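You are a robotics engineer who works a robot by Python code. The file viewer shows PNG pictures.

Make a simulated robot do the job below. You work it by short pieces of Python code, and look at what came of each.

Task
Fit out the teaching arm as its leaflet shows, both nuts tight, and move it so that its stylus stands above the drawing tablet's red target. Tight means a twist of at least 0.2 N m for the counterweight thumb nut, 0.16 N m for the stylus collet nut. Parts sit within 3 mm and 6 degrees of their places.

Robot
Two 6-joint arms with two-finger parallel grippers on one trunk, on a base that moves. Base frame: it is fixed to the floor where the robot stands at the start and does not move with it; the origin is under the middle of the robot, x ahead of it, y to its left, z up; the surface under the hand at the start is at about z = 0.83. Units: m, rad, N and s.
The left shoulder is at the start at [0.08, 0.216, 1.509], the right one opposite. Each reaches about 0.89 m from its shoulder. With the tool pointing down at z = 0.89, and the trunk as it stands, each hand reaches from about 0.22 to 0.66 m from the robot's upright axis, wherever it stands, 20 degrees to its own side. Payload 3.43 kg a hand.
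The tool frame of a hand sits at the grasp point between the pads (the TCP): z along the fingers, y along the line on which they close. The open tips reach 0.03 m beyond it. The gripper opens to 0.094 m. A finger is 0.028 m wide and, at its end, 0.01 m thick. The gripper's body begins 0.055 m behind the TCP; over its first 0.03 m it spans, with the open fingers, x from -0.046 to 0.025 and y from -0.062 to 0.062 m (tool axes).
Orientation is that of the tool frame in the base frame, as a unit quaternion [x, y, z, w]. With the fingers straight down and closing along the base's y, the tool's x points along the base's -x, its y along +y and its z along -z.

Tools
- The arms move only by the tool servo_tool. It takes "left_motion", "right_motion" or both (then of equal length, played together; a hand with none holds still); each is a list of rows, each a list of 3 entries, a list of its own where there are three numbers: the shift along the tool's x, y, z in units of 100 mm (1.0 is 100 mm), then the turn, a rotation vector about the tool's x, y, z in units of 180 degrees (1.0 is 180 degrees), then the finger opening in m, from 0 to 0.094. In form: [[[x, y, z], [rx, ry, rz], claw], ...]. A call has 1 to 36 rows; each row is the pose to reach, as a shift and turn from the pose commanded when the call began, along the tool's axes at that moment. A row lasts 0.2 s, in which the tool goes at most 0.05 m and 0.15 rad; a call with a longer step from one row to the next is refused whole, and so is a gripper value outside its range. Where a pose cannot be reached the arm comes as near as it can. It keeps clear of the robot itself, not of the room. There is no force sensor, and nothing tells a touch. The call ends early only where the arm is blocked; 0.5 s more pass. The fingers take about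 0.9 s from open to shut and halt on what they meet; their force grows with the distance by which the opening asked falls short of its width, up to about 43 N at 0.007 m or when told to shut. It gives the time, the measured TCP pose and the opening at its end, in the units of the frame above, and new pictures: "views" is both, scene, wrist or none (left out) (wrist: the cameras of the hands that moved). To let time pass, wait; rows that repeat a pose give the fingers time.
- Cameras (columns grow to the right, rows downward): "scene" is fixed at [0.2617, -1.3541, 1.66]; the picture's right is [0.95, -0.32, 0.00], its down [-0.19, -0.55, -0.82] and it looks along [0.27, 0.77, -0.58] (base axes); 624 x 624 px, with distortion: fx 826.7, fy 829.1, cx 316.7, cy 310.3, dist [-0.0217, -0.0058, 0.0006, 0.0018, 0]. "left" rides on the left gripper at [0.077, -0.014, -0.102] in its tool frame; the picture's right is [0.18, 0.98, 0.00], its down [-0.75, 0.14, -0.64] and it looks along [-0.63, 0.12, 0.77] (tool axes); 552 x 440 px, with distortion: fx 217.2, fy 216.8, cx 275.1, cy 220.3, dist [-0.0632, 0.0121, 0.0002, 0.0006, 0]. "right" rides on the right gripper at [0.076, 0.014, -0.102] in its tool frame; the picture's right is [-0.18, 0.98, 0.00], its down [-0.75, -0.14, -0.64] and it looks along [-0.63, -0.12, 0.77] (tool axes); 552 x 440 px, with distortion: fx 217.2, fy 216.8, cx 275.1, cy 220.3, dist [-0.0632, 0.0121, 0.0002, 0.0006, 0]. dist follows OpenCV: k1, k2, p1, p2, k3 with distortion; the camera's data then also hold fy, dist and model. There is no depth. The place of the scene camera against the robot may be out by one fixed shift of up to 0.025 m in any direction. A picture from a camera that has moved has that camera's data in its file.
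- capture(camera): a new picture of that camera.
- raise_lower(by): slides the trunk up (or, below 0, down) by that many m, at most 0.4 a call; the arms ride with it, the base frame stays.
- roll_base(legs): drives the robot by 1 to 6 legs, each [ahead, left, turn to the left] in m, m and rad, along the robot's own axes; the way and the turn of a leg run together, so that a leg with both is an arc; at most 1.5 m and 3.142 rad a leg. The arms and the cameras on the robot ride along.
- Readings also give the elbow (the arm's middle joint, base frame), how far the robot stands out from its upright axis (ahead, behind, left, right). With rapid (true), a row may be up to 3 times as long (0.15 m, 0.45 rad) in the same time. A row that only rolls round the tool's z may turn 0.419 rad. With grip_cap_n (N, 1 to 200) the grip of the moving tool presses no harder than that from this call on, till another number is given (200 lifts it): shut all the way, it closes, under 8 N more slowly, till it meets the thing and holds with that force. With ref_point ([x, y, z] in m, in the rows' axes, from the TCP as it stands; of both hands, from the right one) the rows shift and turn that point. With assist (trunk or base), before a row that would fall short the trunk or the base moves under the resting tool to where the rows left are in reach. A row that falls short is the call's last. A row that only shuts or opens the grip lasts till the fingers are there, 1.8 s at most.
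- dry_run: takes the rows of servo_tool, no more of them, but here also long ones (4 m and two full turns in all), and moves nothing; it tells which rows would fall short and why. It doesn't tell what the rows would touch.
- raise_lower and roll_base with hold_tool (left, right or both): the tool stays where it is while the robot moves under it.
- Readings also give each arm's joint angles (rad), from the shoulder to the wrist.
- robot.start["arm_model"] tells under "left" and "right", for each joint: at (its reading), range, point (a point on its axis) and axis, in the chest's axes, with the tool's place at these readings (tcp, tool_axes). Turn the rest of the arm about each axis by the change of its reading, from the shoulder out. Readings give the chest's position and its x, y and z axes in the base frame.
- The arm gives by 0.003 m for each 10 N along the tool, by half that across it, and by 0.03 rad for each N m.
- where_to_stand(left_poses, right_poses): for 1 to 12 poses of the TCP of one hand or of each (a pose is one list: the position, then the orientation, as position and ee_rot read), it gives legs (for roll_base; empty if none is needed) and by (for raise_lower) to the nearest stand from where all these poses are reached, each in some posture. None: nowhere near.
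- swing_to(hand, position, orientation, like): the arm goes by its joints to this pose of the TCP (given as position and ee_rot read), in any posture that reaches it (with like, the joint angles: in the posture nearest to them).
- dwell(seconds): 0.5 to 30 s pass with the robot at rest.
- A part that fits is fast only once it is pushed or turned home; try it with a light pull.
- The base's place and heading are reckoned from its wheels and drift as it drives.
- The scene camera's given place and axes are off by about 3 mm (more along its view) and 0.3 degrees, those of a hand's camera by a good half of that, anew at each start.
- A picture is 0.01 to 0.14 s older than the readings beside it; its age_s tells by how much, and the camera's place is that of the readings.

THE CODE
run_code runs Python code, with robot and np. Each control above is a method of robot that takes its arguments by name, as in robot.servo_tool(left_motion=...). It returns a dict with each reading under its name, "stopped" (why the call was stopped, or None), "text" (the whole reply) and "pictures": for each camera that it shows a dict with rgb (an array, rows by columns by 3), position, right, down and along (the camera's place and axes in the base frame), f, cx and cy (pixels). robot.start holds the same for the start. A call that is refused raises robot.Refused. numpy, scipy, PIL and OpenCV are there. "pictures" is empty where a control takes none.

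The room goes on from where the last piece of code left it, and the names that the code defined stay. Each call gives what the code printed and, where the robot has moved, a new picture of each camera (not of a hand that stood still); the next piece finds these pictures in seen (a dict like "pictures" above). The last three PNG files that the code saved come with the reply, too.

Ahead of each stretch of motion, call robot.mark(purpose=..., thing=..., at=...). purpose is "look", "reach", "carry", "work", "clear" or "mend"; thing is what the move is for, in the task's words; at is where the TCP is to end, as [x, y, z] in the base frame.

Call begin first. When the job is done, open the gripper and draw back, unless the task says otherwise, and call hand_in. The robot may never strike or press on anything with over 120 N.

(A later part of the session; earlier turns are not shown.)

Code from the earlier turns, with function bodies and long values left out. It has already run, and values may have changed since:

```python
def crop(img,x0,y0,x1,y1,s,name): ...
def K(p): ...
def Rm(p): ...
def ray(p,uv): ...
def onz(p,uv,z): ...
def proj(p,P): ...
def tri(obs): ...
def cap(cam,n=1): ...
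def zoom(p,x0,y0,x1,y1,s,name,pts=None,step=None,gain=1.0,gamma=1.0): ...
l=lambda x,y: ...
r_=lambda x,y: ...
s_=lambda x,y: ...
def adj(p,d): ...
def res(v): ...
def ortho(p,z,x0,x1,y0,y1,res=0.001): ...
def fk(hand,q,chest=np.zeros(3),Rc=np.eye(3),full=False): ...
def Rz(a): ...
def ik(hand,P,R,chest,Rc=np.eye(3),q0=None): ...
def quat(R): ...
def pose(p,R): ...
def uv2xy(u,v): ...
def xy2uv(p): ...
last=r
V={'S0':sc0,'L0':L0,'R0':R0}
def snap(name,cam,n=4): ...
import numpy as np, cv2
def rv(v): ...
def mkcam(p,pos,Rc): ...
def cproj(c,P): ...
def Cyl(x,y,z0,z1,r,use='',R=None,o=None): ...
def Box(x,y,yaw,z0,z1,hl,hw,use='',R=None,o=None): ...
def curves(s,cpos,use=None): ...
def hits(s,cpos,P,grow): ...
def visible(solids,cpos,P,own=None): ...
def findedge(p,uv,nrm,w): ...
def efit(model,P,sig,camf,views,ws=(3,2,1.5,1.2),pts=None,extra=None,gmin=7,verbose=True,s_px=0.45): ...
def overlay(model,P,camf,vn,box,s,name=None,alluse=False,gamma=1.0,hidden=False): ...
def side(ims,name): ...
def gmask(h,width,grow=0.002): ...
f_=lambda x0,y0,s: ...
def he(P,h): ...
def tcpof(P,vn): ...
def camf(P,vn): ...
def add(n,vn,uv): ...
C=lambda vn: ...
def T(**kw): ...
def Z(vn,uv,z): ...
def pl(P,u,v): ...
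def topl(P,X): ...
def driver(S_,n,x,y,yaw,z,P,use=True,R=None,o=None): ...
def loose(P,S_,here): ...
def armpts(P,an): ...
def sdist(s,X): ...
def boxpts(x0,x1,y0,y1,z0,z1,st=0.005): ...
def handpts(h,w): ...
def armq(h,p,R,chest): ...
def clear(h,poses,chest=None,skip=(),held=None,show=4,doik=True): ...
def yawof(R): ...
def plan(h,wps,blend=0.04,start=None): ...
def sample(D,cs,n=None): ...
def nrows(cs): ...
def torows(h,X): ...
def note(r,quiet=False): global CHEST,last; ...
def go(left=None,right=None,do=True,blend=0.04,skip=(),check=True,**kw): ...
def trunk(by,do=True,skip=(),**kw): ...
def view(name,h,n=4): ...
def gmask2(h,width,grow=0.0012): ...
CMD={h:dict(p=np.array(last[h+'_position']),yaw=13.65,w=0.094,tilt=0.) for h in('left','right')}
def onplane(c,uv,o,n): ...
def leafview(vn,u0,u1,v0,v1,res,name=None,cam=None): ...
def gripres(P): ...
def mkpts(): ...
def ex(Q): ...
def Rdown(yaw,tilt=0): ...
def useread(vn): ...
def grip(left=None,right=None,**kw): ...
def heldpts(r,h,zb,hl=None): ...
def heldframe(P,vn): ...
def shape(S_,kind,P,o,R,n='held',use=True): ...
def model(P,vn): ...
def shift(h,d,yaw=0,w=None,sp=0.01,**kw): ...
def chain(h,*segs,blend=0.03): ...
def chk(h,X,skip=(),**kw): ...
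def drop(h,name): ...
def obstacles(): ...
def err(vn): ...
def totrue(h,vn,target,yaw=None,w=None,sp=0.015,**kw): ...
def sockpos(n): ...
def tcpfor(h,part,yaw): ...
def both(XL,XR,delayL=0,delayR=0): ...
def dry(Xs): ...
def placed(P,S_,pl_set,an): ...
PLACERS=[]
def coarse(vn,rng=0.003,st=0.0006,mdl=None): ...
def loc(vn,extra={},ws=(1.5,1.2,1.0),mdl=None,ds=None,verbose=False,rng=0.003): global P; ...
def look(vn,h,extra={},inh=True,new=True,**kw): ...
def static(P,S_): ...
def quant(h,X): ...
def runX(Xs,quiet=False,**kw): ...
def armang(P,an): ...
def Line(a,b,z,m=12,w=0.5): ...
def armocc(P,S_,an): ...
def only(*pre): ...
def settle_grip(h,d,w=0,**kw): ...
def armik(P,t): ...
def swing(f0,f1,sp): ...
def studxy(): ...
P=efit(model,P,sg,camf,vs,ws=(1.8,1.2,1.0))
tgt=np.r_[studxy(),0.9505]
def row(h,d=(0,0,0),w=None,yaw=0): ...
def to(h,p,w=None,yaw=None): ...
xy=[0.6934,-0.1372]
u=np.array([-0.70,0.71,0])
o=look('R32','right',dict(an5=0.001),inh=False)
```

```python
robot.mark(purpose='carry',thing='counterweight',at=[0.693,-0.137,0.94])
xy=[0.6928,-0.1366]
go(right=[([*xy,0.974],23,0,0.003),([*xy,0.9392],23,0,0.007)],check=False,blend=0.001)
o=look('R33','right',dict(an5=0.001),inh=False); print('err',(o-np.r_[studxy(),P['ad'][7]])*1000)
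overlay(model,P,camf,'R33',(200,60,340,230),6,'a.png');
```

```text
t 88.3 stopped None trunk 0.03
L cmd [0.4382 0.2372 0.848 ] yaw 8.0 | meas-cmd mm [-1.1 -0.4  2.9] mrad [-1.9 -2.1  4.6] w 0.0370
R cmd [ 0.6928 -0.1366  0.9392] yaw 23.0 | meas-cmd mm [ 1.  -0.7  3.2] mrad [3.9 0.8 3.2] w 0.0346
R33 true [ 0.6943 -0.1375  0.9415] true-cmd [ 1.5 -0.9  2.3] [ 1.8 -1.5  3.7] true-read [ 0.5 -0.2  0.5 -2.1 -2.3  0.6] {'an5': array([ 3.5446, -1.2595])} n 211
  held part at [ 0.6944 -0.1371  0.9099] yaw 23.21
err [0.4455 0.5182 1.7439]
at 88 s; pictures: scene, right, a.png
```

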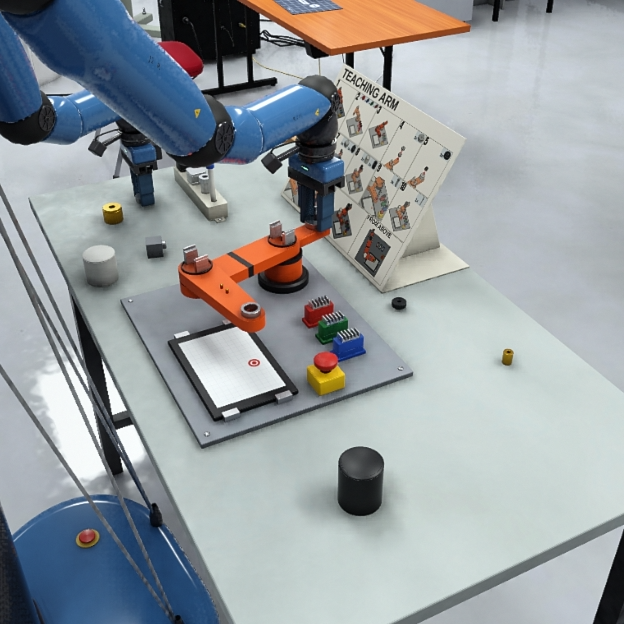

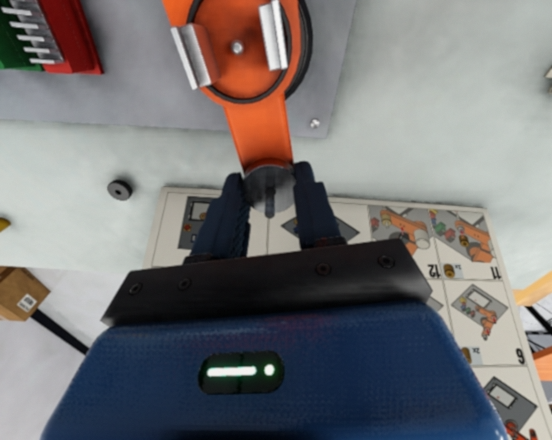

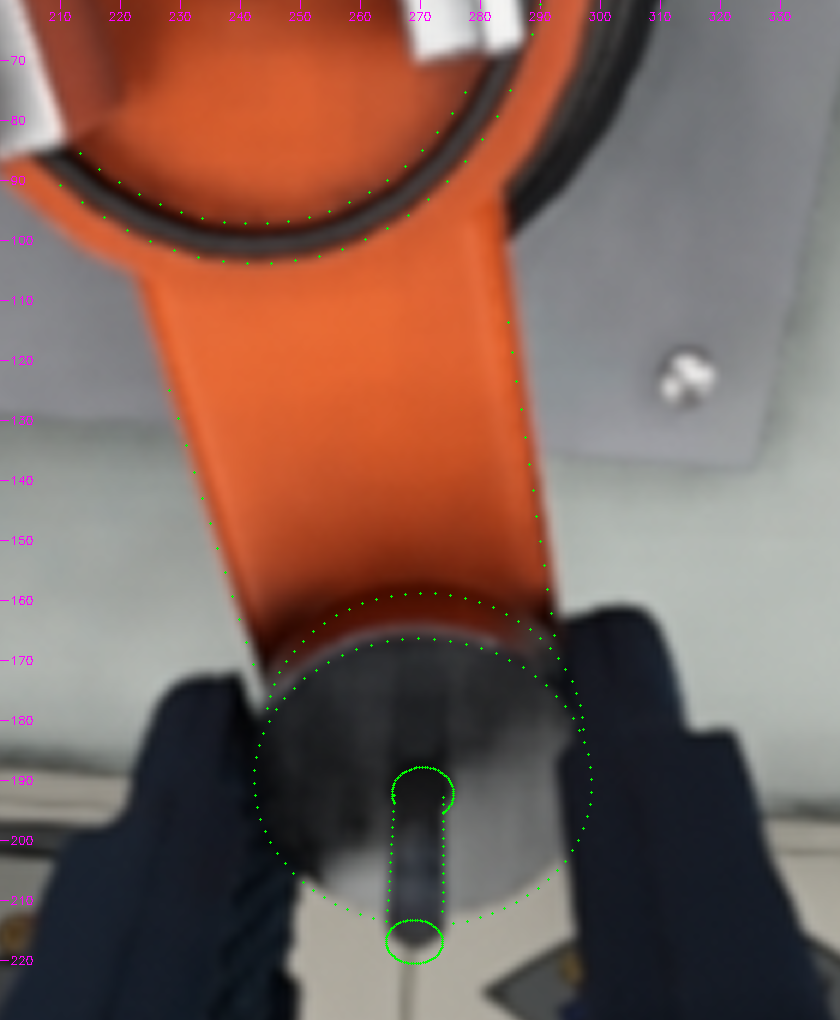

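```python
view('S8','scene',8); V['S8']['mask']=None
side([zoom(V['R32'],235,145,310,230,9,None,gamma=0.5),zoom(V['R33'],235,145,310,230,9,None,gamma=0.5)],'a.png')
side([zoom(V['S7'],295,190,340,245,16,None,gamma=0.7),zoom(V['S8'],295,190,340,245,16,None,gamma=0.7)],'b.png')
overlay(model,P,camf,'R33',(0,0,330,220),4.8,'c.png');
print(last['right_joint angles'],last['right_position'])
```

```text
[-0.468, 0.635, 0.0, 0.86, 0.0, -1.492, 0.304] [0.6938, -0.1373, 0.9424]
at 88 s; pictures: a.png, b.png, c.png
```

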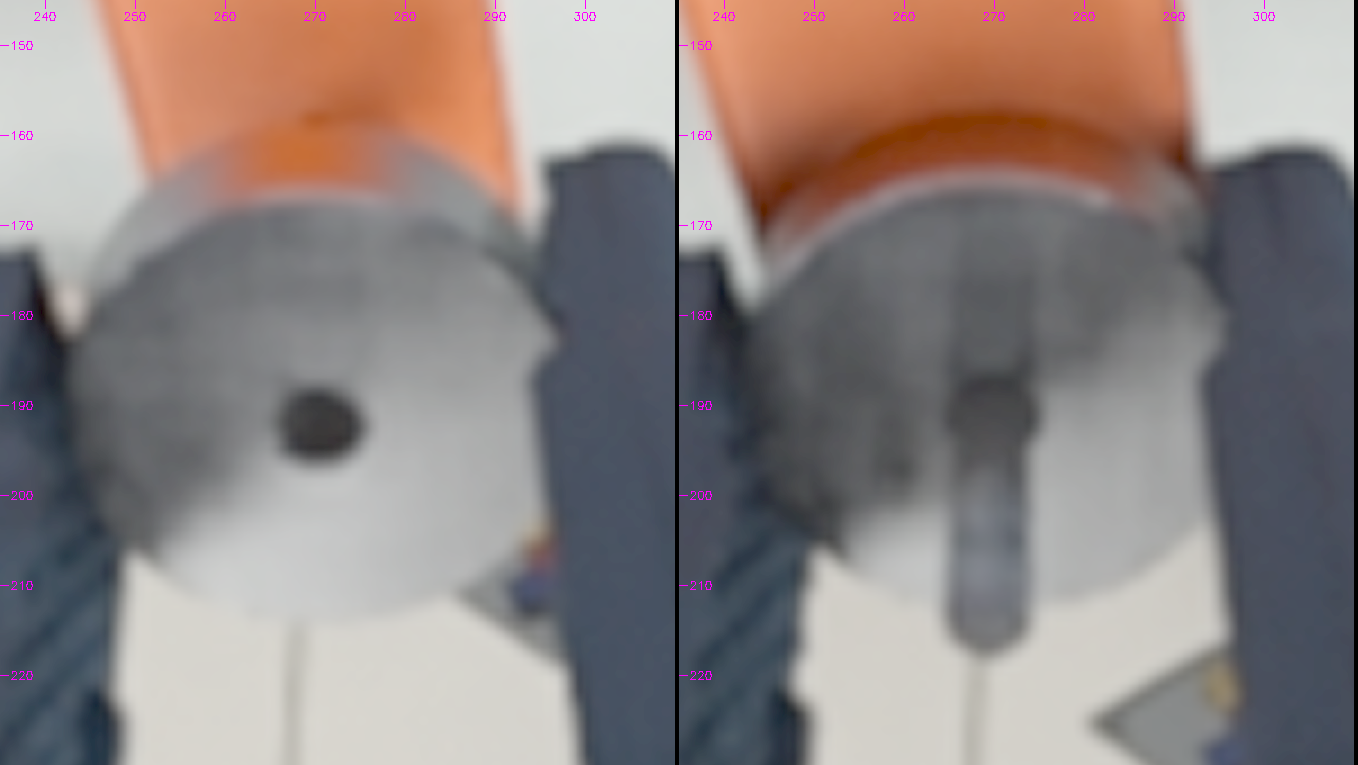

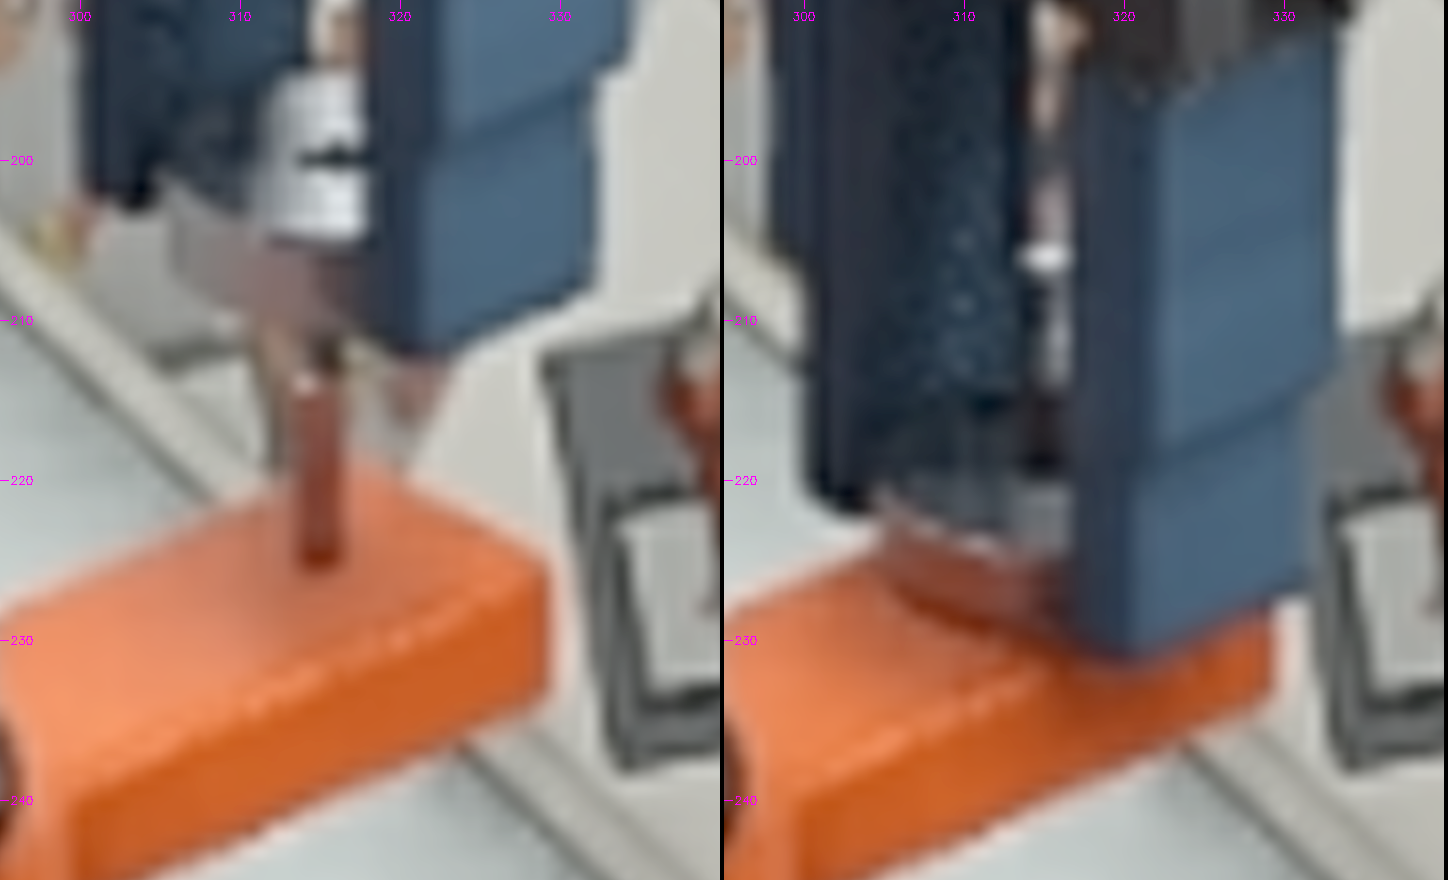

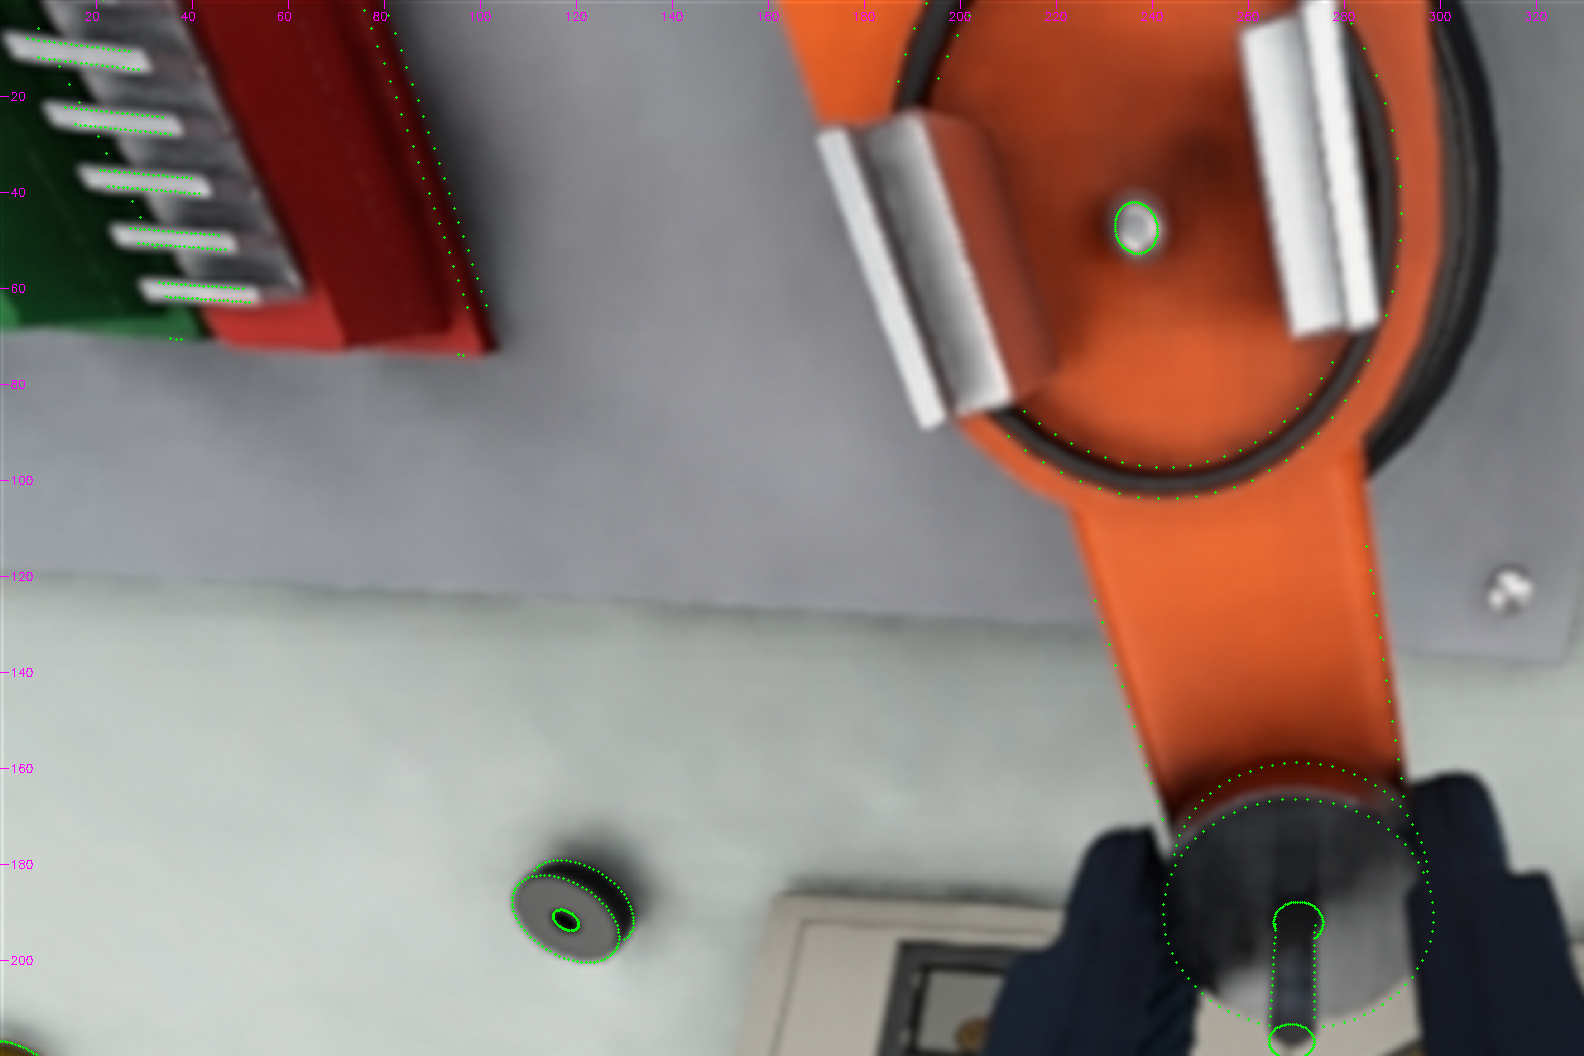

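```python
p0=CMD['right']['p'].copy(); p0[2]=0.9425
robot.mark(purpose='clear',thing='counterweight',at=[0.693,-0.137,1.0])
runX({'right':chain('right',[(p0,23,0,0.01)],0.052)},quiet=True); drop('right','disc1')
P['zd']=0.9095
def _discs(P,S_,pl_set,an):
    s,e,t,d1,d2=armpts(P,armang(P,an)); c=s-P['ad'][6]*d1; r,h,rh=P['disc']
    for i,n in enumerate(('disc1','disc2')):
        if n in pl_set:
            top=(n=='disc2') or 'disc2' not in pl_set
            S_[n]=Cyl(*c,P['zd']+i*h,P['zd']+(i+1)*h,r,'t' if top else ''); S_[n+'h']=dict(Cyl(*c,P['zd']+(i+1)*h-1e-4,P['zd']+(i+1)*h,rh,'t' if top else ''),n=16)
PLACERS.append(_discs)
look('R34','right',dict(an5=0.001))
overlay(model,P,camf,'R34',(200,60,340,230),6,'a.png',gamma=0.6)
for y in(30,8,-20,-45,-70,-82,-100,98,120): print(y,end=' '); clear('right',[(np.r_[P['tnut'],0.85],Rdown(y),0.04)],skip=('table','tnut'),show=2,doik=False)
```

```text
R34 true [ 0.6946 -0.1381  0.9411] true-cmd [ 1.8 -1.5 -1.4] [ 2.9 -2.5  2.8] true-read [-0.9 -0.7 -1.1 -1.4 -1.4  1.6] {'an5': array([ 3.5452, -1.2595])} n 233
30 right clear(mm): [('finger', 'leaflet', np.float64(15.0), 0), ('body', 'leaflet', np.float64(16.9), 0)]
8 right clear(mm): [('body', 'leaflet', np.float64(3.3), 0), ('finger', 'leaflet', np.float64(13.8), 0)]
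-20 right clear(mm): [('finger', 'leaflet', np.float64(13.4), 0), ('body', 'leaflet', np.float64(18.3), 0)]
-45 right clear(mm): [('finger', 'leaflet', np.float64(16.2), 0), ('body', 'leaflet', np.float64(18.7), 0)]
-70 right clear(mm): [('body', 'leaflet', np.float64(17.9), 0), ('finger', 'leaflet', np.float64(28.4), 0)]
-82 right clear(mm): [('body', 'leaflet', np.float64(19.6), 0), ('cam', 'leaflet', np.float64(23.3), 0)]
-100 right clear(mm): [('cam', 'leaflet', np.float64(-4.8), 0), ('body', 'leaflet', np.float64(30.5), 0)]
98 right clear(mm): [('body', 'leaflet', np.float64(6.1), 0), ('finger', 'leaflet', np.float64(35.8), 0)]
120 right clear(mm): [('body', 'leaflet', np.float64(13.1), 0), ('finger', 'leaflet', np.float64(22.9), 0)]
at 89 s; pictures: scene, right, a.png
```

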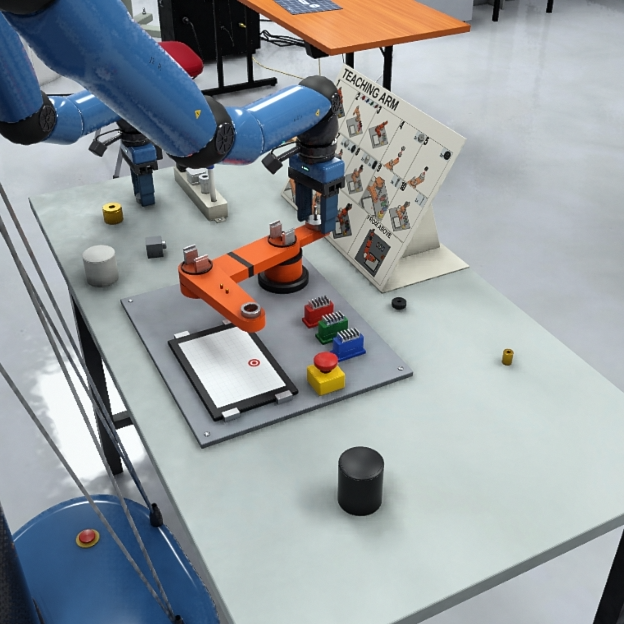

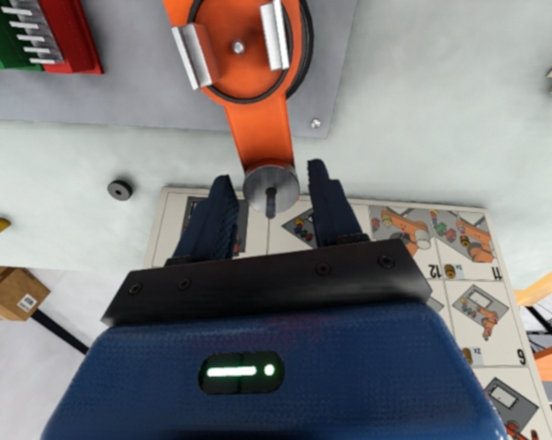

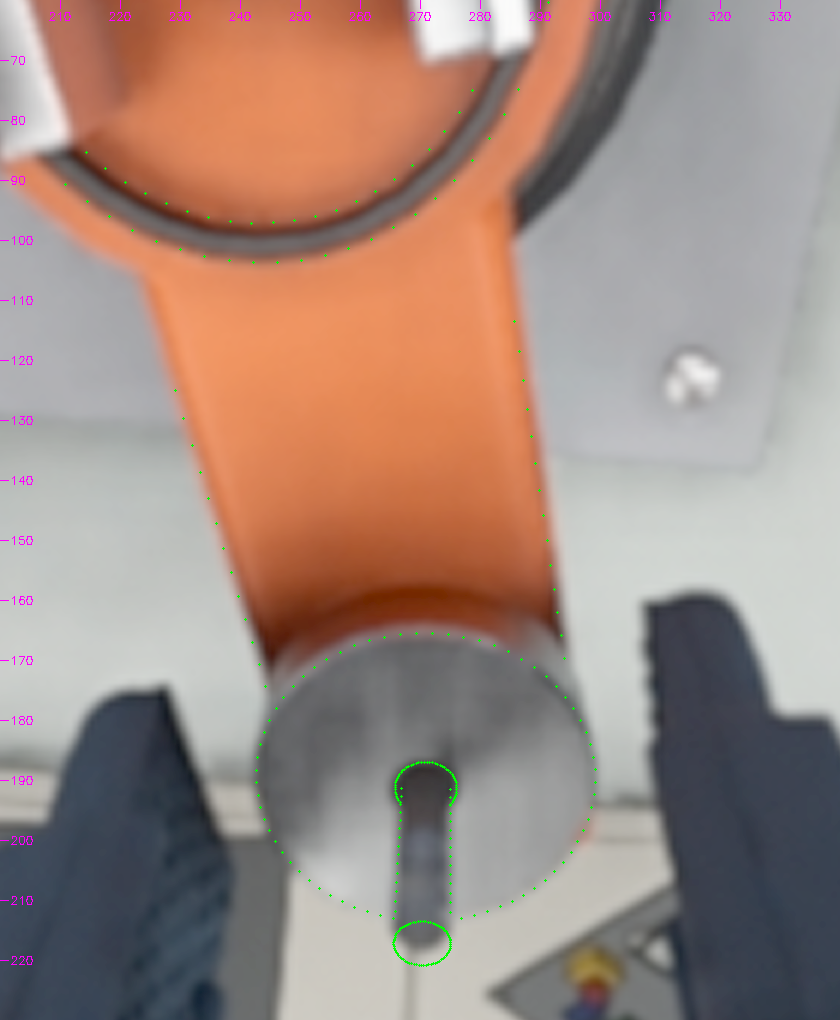

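```python
p0=CMD['right']['p']; pl0=CMD['left']['p']
XR=chain('right',[([*p0[:2],0.992],23,0.052,0.025),([0.745,-0.29,0.992],32,0.04,0.045),([P['tnut'][0]-0.004,P['tnut'][1]-0.004,0.96],35,0.04,0.03)],blend=[0.012,0.04])
XL=chain('left',[([pl0[0],pl0[1]-0.01,0.93],8,0,0.03),([0.46,0.06,0.99],12,0,0.047),([0.62,-0.07,1.005],20,0,0.045),([*studxy(),1.0],23,0,0.03)],blend=[0.04,0.08,0.05])
Xs=both(XL,XR); dry(Xs)
print([np.linalg.norm((a-b)[:2]).round(3) for a,b in zip(Xs['left'],Xs['right'])])
```

```text
left clear(mm): [('held', 'table', np.float64(9.3), 0), ('finger', 'table', np.float64(10.3), 0), ('held', 'stud', np.float64(21.6), 15), ('finger', 'stud', np.float64(24.1), 14)]
right clear(mm): [('finger', 'disc1', np.float64(6.1), 0), ('finger', 'a3', np.float64(14.5), 0), ('finger', 'stud', np.float64(17.6), 2), ('finger', 'disc1h', np.float64(21.3), 0)]
rows 16 apart 0.193
every row is in reach
[np.float64(0.451), np.float64(0.449), np.float64(0.456), np.float64(0.473), np.float64(0.477), np.float64(0.478), np.float64(0.468), np.float64(0.444), np.float64(0.408), np.float64(0.365), np.float64(0.324), np.float64(0.288), np.float64(0.256), np.float64(0.228), np.float64(0.202), np.float64(0.193)]
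at 89 s; pictures: scene
```

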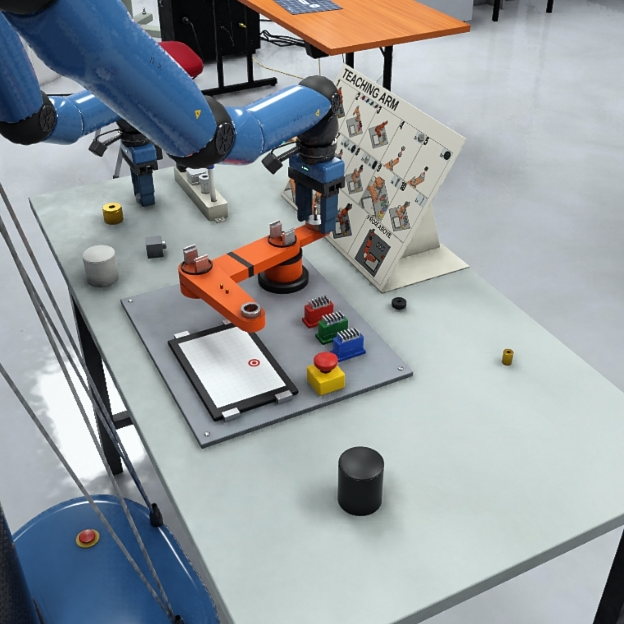

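```python
robot.mark(purpose='carry',thing='counterweight',at=[0.694,-0.137,0.951])
runX(Xs)
o=look('L26','left',dict(an5=0.002)); print('err',(o[:2]-studxy())*1000)
look('R35','right',dict(tnut=0.002))
view('S9','scene',6); V['S9']['mask']=None
overlay(model,P,camf,'L26',(200,20,360,240),6,'a.png',gamma=0.7); overlay(model,P,camf,'R35',(200,60,552,330),4.5,'b.png');
```

```text
t 92.6 stopped None trunk 0.03
L cmd [ 0.6939 -0.1376  1.    ] yaw 23.0 | meas-cmd mm [ 1.4 -2.2  0.8] mrad [ 0.4 -2.  -2.7] w 0.0370
R cmd [ 0.7851 -0.3079  0.96  ] yaw 35.0 | meas-cmd mm [-2.7 -1.2  0. ] mrad [0. 0. 1.] w 0.0393
L26 true [ 0.6946 -0.1396  0.9987] true-cmd [ 0.7 -2.  -1.3] [ 0.6 -0.6 -4.3] true-read [-0.7  0.2 -1.6  0.3  1.3 -1.5] {'an5': array([ 3.5435, -1.2595]), 'in_left': array([-0.0007, -0.0002,  0.0309, -0.    ,  0.    ,  0.    ])} n 194
  held part at [ 0.6954 -0.1395  0.9677] yaw 22.76
err [ 1.4125 -1.7643]
R35 true [ 0.7827 -0.3096  0.9586] true-cmd [-2.3 -1.7 -1.4] [-2.  -0.8  0.9] true-read [ 0.3 -0.5 -0.  -2.  -0.8 -0.1] {'tnut': array([ 0.7887, -0.3034])} n 173
at 93 s; pictures: scene, right, left, a.png, b.png
```

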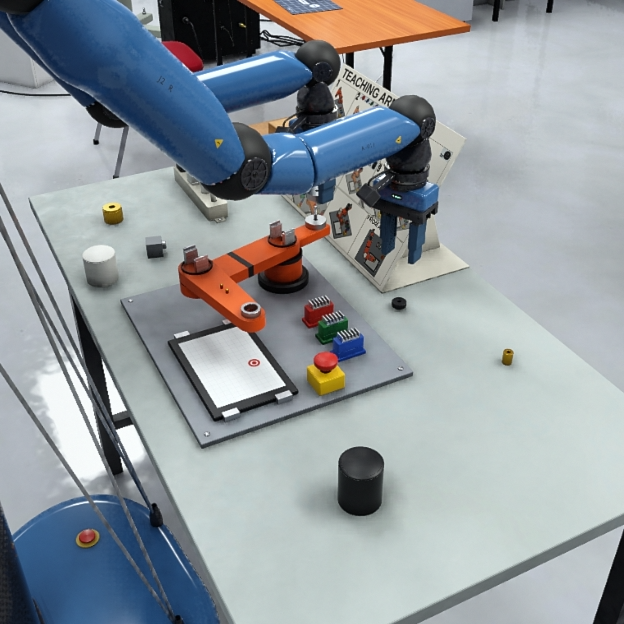

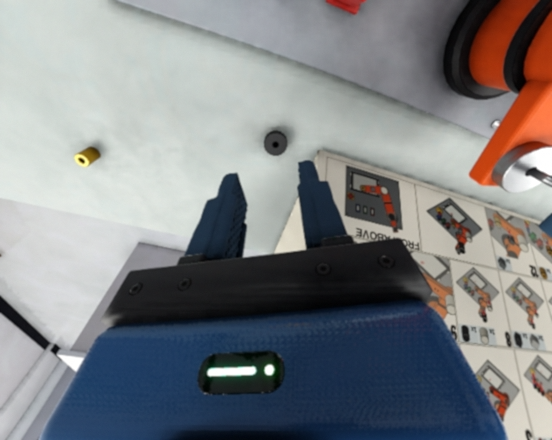

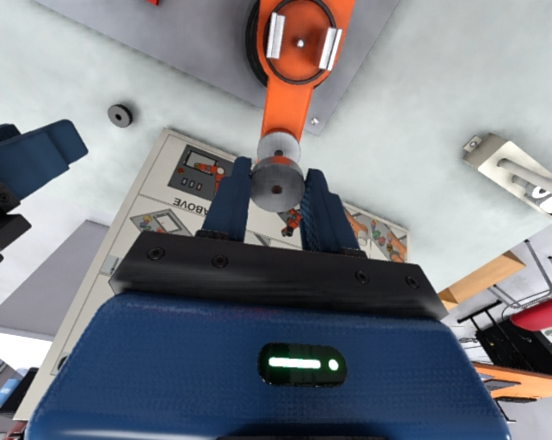

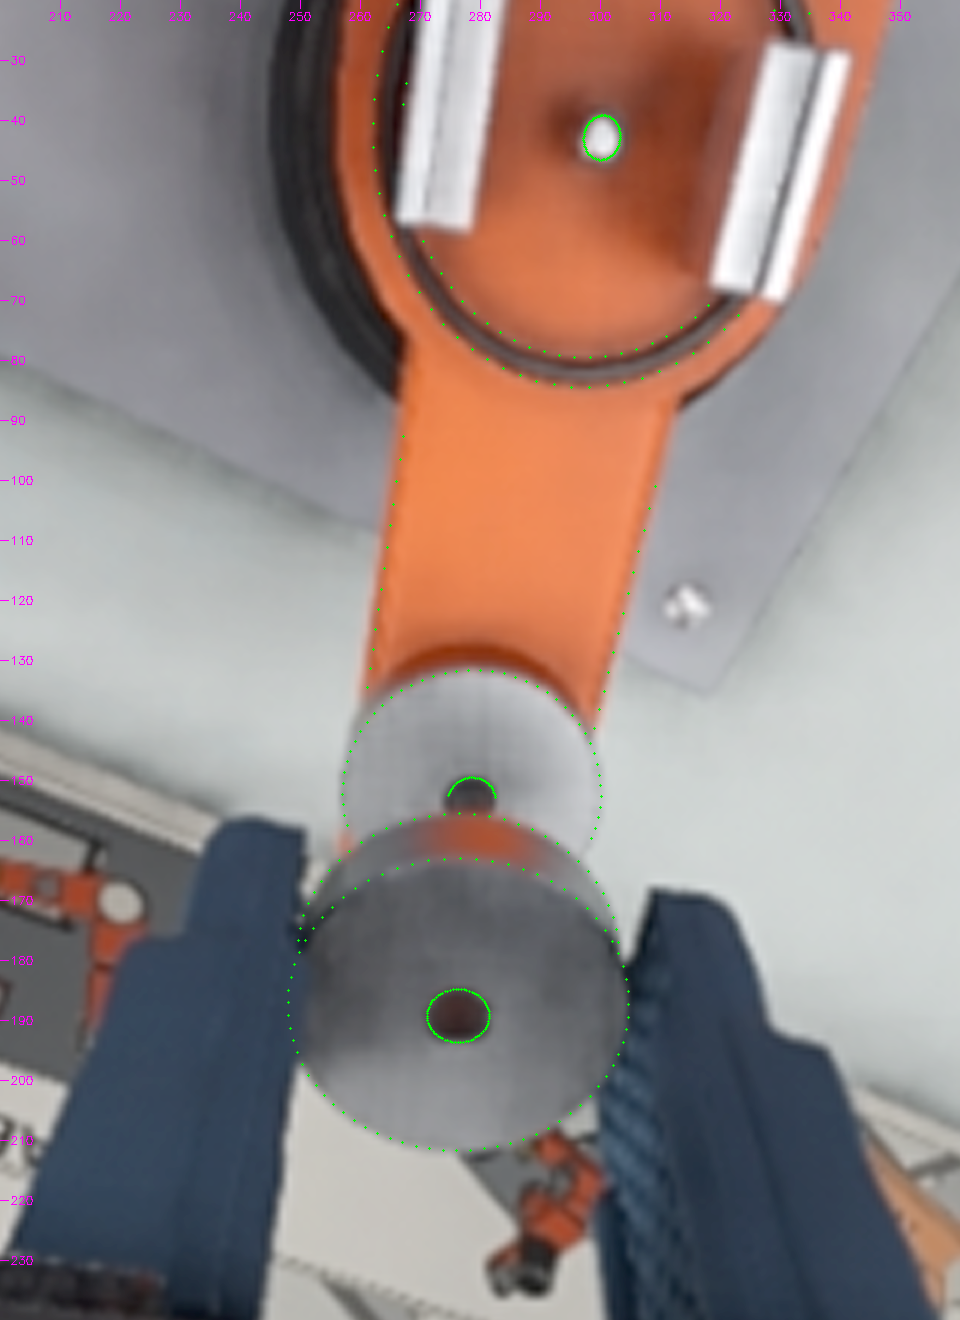

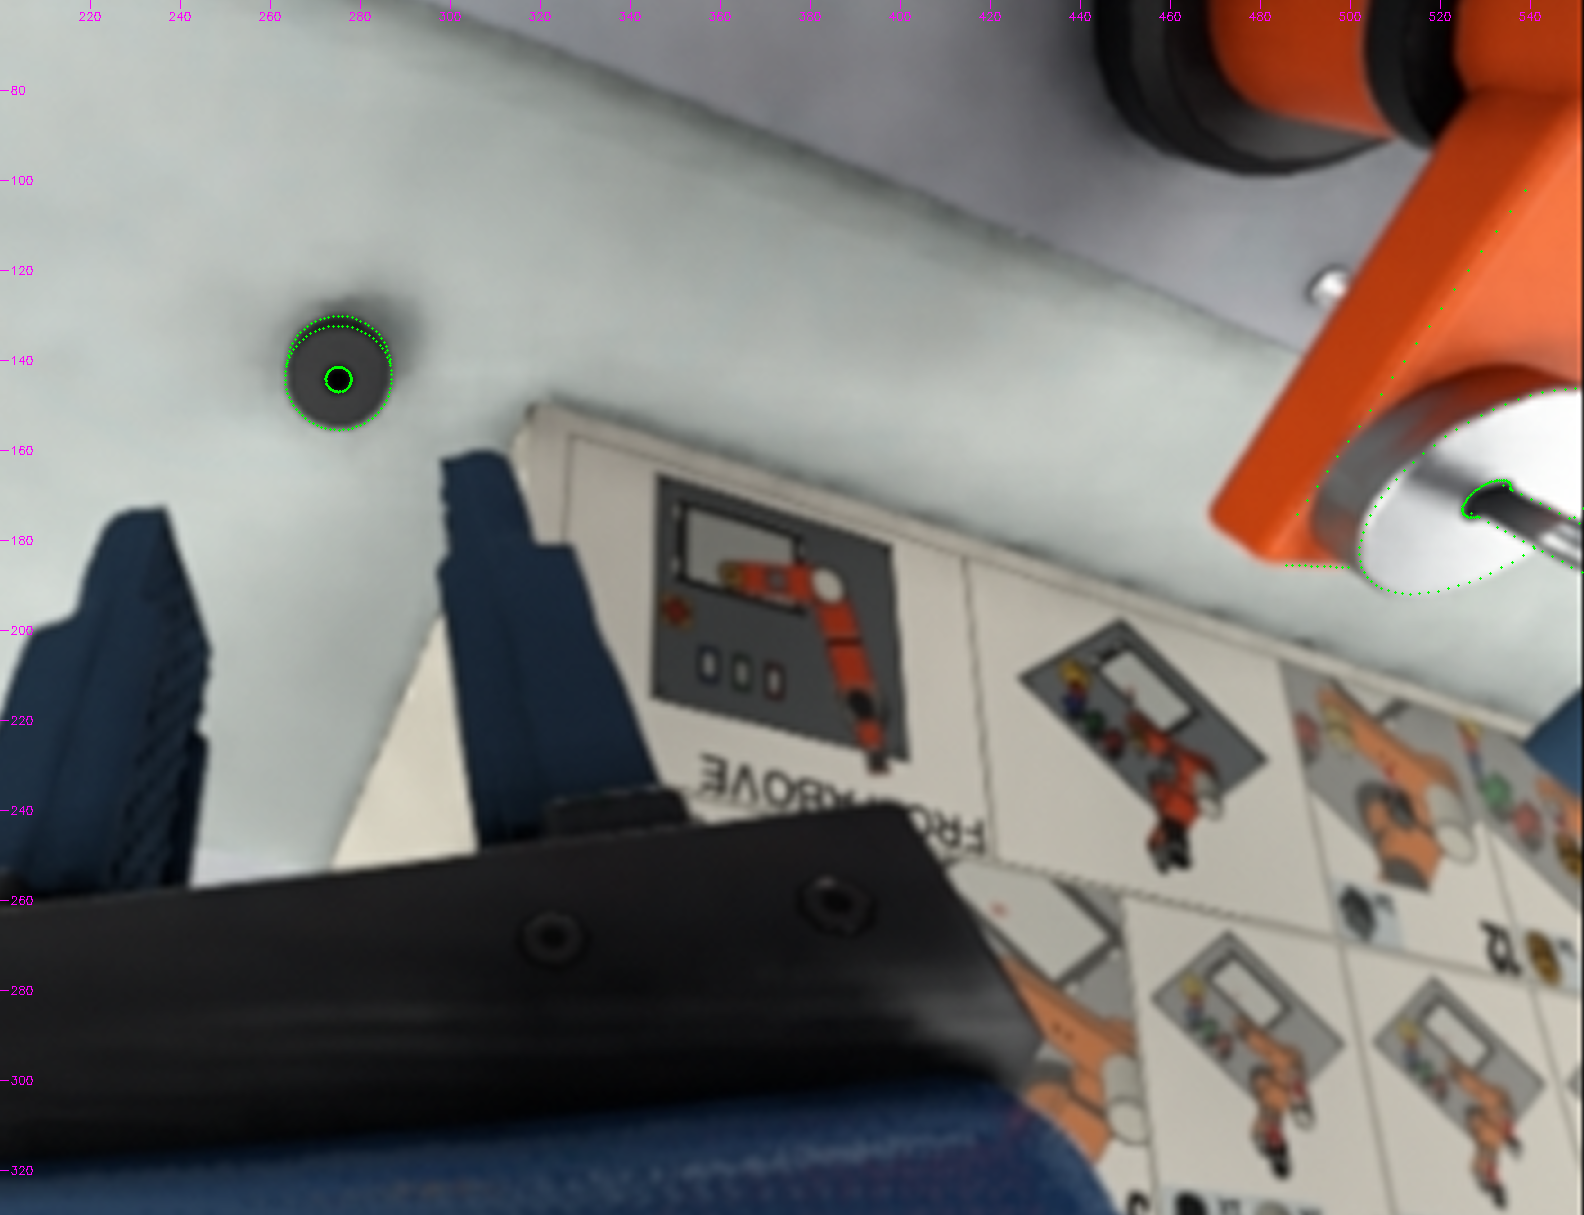

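```python
m=np.zeros((624,624),np.uint8); m[:205,:]=1; m[:270,365:445]=1; V['S9']['mask']=m>0
vs=['S9','R34','R35','L26','R25']
sg=dict(an5=[0.002,0.0005],ad=[1e-5]*4+[0.0005,0.0005,0.0007,0.0007],zd=0.001,disc=0.0005,stz=[0.001,0.0003],**{'d:'+vn:[0.0005]*3+[0.0012]*3 for vn in vs if vn[0]!='S'})
sv=P['in_right'].copy()
P=efit(model,P,sg,camf,vs,ws=(1.8,1.2,1.0))
o,_=heldframe(P,'L26'); print('err',(o[:2]-studxy())*1000,studxy())
for vn in('R28','R31','R32'):
    look(vn,'right',new=False,inh=False); print((heldframe(P,vn)[0][:2]-studxy())*1000)
side([overlay(model,P,camf,'S9',(295,195,340,245),16),overlay(model,P,camf,'R34',(230,145,315,230),9,gamma=0.7)],'a.png')
```

```text
{'S9': (1127, 0.19), 'R34': (243, 0.3), 'R35': (172, 0.2), 'L26': (193, 0.19), 'R25': (387, 0.24)}
  an5 [ 3.5454 -1.2598] +- [0.5  0.42]
  ad [0.03   0.0297 0.0299 0.021  0.0175 0.0986 0.078  0.9077] +- [0.01 0.01 0.01 0.01 0.12 0.36 0.09 0.28]
  zd 0.9094 +- [0.16]
  disc [0.0188 0.0111 0.0035] +- [0.03 0.09 0.04]
  stz [0.9468 0.0027] +- [0.38 0.07]
  d:R34 [-0.0009 -0.0007 -0.0012 -0.0015 -0.0005  0.0019] +- [0.06 0.05 0.15 0.62 0.7  0.36]
  d:R35 [ 0.0002 -0.0005 -0.0001 -0.002  -0.0016  0.0005] +- [0.12 0.16 0.11 0.8  0.86 0.45]
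  d:L26 [-0.0008  0.0003 -0.0023  0.0002  0.0013 -0.0013] +- [0.1  0.12 0.21 0.93 0.96 0.62]
  d:R25 [ 0.0011  0.0003 -0.0003 -0.0014  0.001  -0.0002] +- [0.09 0.1  0.22 0.7  0.71 0.3 ]
err [ 1.5969 -1.7236] [ 0.6937 -0.1377]
R28 true [ 0.6948 -0.1378  0.9796] true-cmd [ 1.1 -0.6  5.3] [ 1.4 -4.   3. ] true-read [-0.9  0.4 -0.4 -1.8  1.4 -0.1] {} n 338
[1.2699 0.1621]
R31 true [ 0.6948 -0.1384  0.9795] true-cmd [ 1.4 -1.2  0.3] [ 0.8 -3.6  2.7] true-read [ 0.1 -0.1 -0.2 -2.4  1.9  1.5] {} n 341
[ 1.2052 -0.4372]
R32 true [ 0.6931 -0.1372  0.9783] true-cmd [ 1.1 -1.4 -1.4] [-2.5  0.2  2.6] true-read [-0.8  0.8 -0.5 -0.6  0.6  1.4] {} n 337
[-0.5718  0.6611]
at 93 s; pictures: a.png
```

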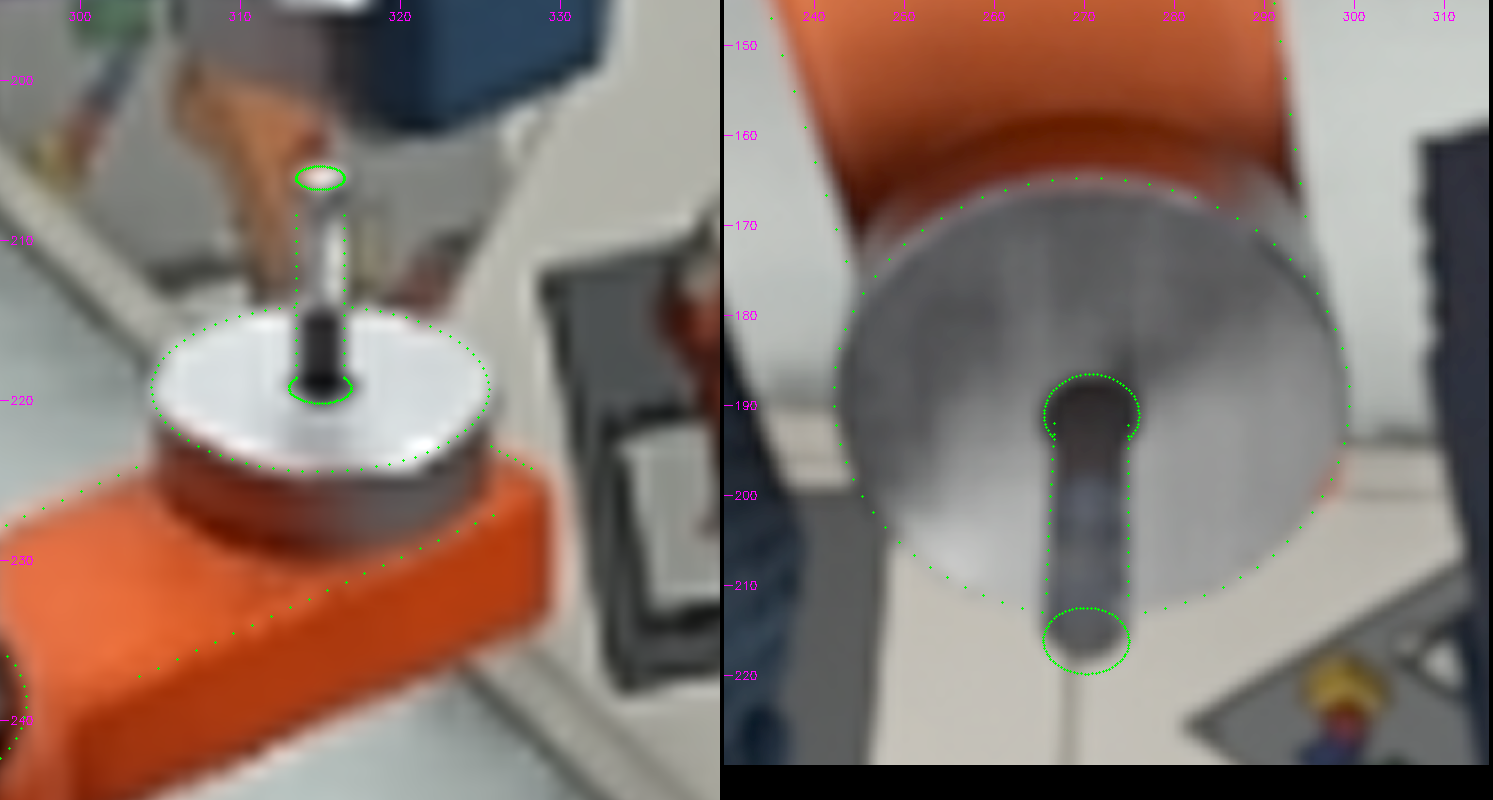

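```python
tgt=np.r_[studxy(),0.951]
d=tgt-o; c=CMD['left']['p']
go(left=[(c+np.r_[d[:2]*0.85,d[2]*0.5],23,0,0.006),(c+np.r_[d[:2]*0.85,d[2]],23,0,0.004)],check=False,blend=0.002)
o=look('L27','left',dict(an5=[0.0005,1e-5]),inh=False); print('err',(o-tgt)*1000)
```

```text
t 93.8 stopped None trunk 0.03
L cmd [ 0.6925 -0.1361  0.9839] yaw 23.0 | meas-cmd mm [-0.8 -0.7  2. ] mrad [ 0.4 -2.  -2.7] w 0.0370
R cmd [ 0.7851 -0.3079  0.96  ] yaw 35.0 | meas-cmd mm [-2.5 -1.3 -0.1] mrad [0. 0. 1.] w 0.0393
L27 true [ 0.6933 -0.1367  0.9842] true-cmd [ 0.8 -0.6  0.3] [ 1.1 -1.4 -3.9] true-read [ 1.6  0.1 -1.2  0.7  0.5 -1.1] {'an5': array([ 3.5453, -1.2598])} n 176
  held part at [ 0.6941 -0.1366  0.9532] yaw 22.78
err [0.4091 1.0526 2.2431]
at 94 s; pictures: scene, left
```

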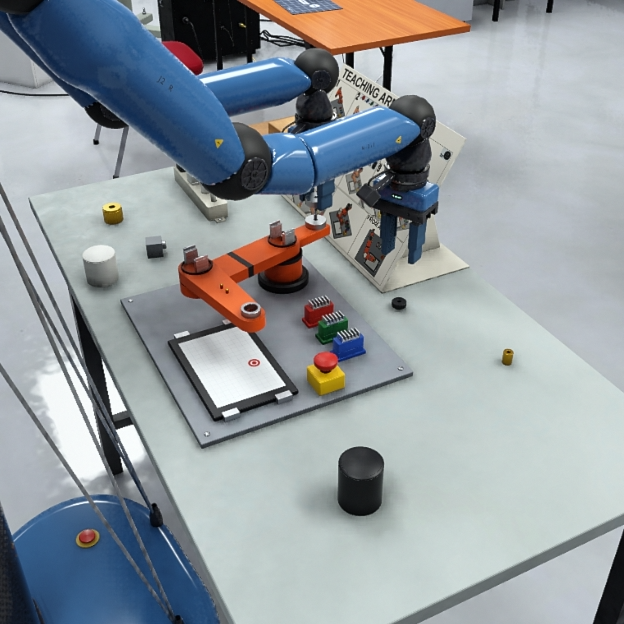

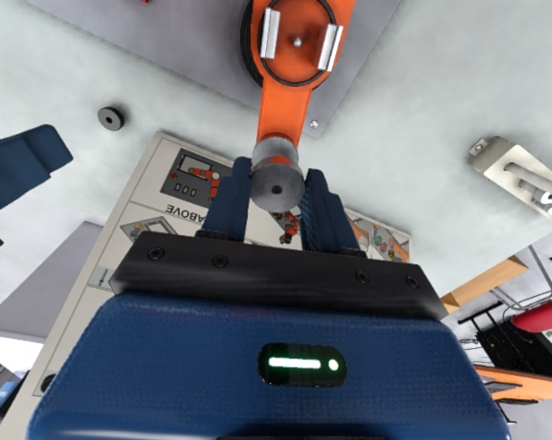

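```python
CNT={'left':27,'right':35}
def nm(h):
    CNT[h]+=1; return h[0].upper()+str(CNT[h])
def align(h,o,txy,zc,tol=0.00035,gap=0.0013,n=4,gain=0.7,**kw):
    """close in on txy while sinking toward gap above the contact height zc; o: last measured part place"""
    for i in range(n):
        e=np.array(txy() if callable(txy) else txy)-o[:2]; dz=zc+gap-o[2]
        if np.linalg.norm(e)<tol and dz>-0.0012: break
        d=np.r_[e*gain if np.linalg.norm(e)>tol*0.7 else 0*e, min(0.0005,dz*(0.7 if np.linalg.norm(e)>tol else 1))]
        k=max(2,int(np.ceil(abs(d[2])/0.004)))
        runX({h:np.array([row(h,d*(j+1)/k) for j in range(k)])},quiet=True)
        o=look(nm(h),h,**kw); print('   err mm',((o[:2]-np.array(txy() if callable(txy) else txy))*1000).round(2),'gap',round((o[2]-zc)*1000,1))
    return o
def down(h,dz,sp=0.002,d=(0,0),**kw):
    k=max(1,int(np.ceil(abs(dz)/sp))); return runX({h:np.array([row(h,np.r_[np.array(d)*(j+1)/k,-dz*(j+1)/k]) for j in range(k)])},**kw)
kw=dict(extra=dict(an5=[0.0005,1e-5]),inh=False)
o=align('left',o,studxy,0.948,**kw)
if np.linalg.norm(o[:2]-studxy())<0.0005:
    down('left',o[2]-0.948+0.002,0.0012); o=look(nm('left'),'left',**kw); print('err',(o-np.r_[studxy(),0.948])*1000)
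```

```text
L28 true [ 0.6922 -0.1369  0.9815] true-cmd [-0.  -0.   0.3] [ 1.4 -0.3 -3.4] true-read [ 0.4 -1.2 -1.5  1.   1.6 -0.7] {'an5': array([ 3.5452, -1.2598])} n 175
  held part at [ 0.693  -0.1368  0.9505] yaw 22.81
   err mm [-0.7  0.9] gap 2.5
L29 true [ 0.6921 -0.1386  0.9805] true-cmd [-0.7 -1.1  0.2] [ 1.3 -0.4 -3.8] true-read [-1.  -0.  -1.4  0.9  1.6 -1.1] {'an5': array([ 3.5451, -1.2598])} n 175
  held part at [ 0.6929 -0.1385  0.9496] yaw 22.78
   err mm [-0.84 -0.85] gap 1.6
L30 true [ 0.6929 -0.1377  0.9803] true-cmd [-0.5 -0.8  0.1] [ 1.5 -0.6 -3.6] true-read [-0.4 -0.6 -2.3  1.1  1.4 -0.9] {'an5': array([ 3.5451, -1.2598])} n 175
  held part at [ 0.6936 -0.1376  0.9493] yaw 22.79
   err mm [-0.07  0.07] gap 1.3
t 97.0 stopped None trunk 0.03
L cmd [ 0.6933 -0.1369  0.9768] yaw 23.0 | meas-cmd mm [-0.3 -2.1  3.3] mrad [ 0.4 -2.  -2.7] w 0.0370
R cmd [ 0.7851 -0.3079  0.96  ] yaw 35.0 | meas-cmd mm [-2.5 -1.2 -0.1] mrad [0. 0. 1.] w 0.0393
L31 true [ 0.6932 -0.1387  0.9781] true-cmd [-0.1 -1.8  1.3] [ 1.4 -0.5 -3.6] true-read [ 0.2  0.3 -1.5  1.   1.5 -0.9] {'an5': array([ 3.545 , -1.2598])} n 175
  held part at [ 0.694  -0.1386  0.9472] yaw 22.79
err [ 0.2982 -0.8886 -0.8346]
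at 97 s; pictures: scene, left
```

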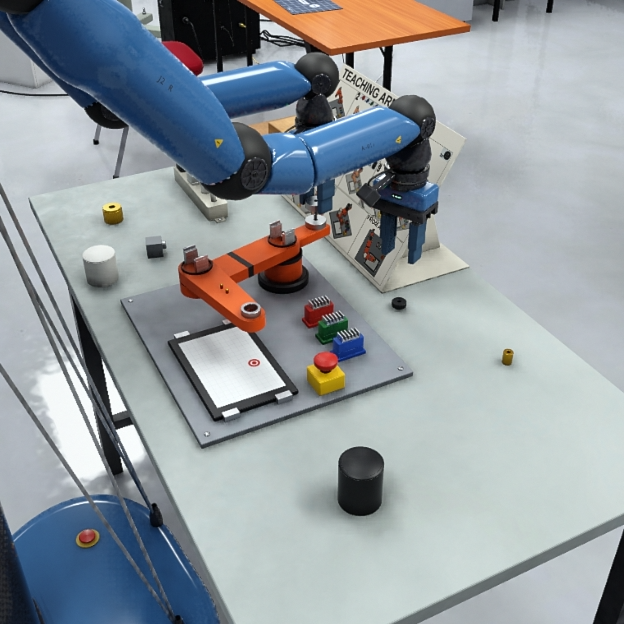

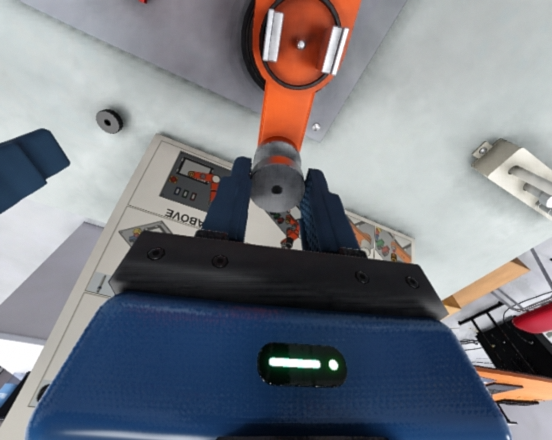

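```python
down('left',0.0008,0.0003,d=(-0.0003,0.0012)); o=look(nm('left'),'left',**kw); print('err',(o-np.r_[studxy(),0.948])*1000)
```

```text
t 97.6 stopped None trunk 0.03
L cmd [ 0.693  -0.1357  0.976 ] yaw 23.0 | meas-cmd mm [ 1.6 -1.4  4.4] mrad [-1.6 -2.4 -4.7] w 0.0370
R cmd [ 0.7851 -0.3079  0.96  ] yaw 35.0 | meas-cmd mm [-3.  -1.6  0.3] mrad [ 0.6 -1.9  1. ] w 0.0393
L32 true [ 0.6931 -0.1378  0.9779] true-cmd [ 0.1 -2.1  1.9] [-0.1 -0.2 -4.8] true-read [-1.5 -0.7 -2.   1.5  2.2 -0.1] {'an5': array([ 3.5449, -1.2598])} n 173
  held part at [ 0.6939 -0.1377  0.9469] yaw 22.73
err [ 0.1982  0.002  -1.0651]
at 98 s; pictures: scene
```

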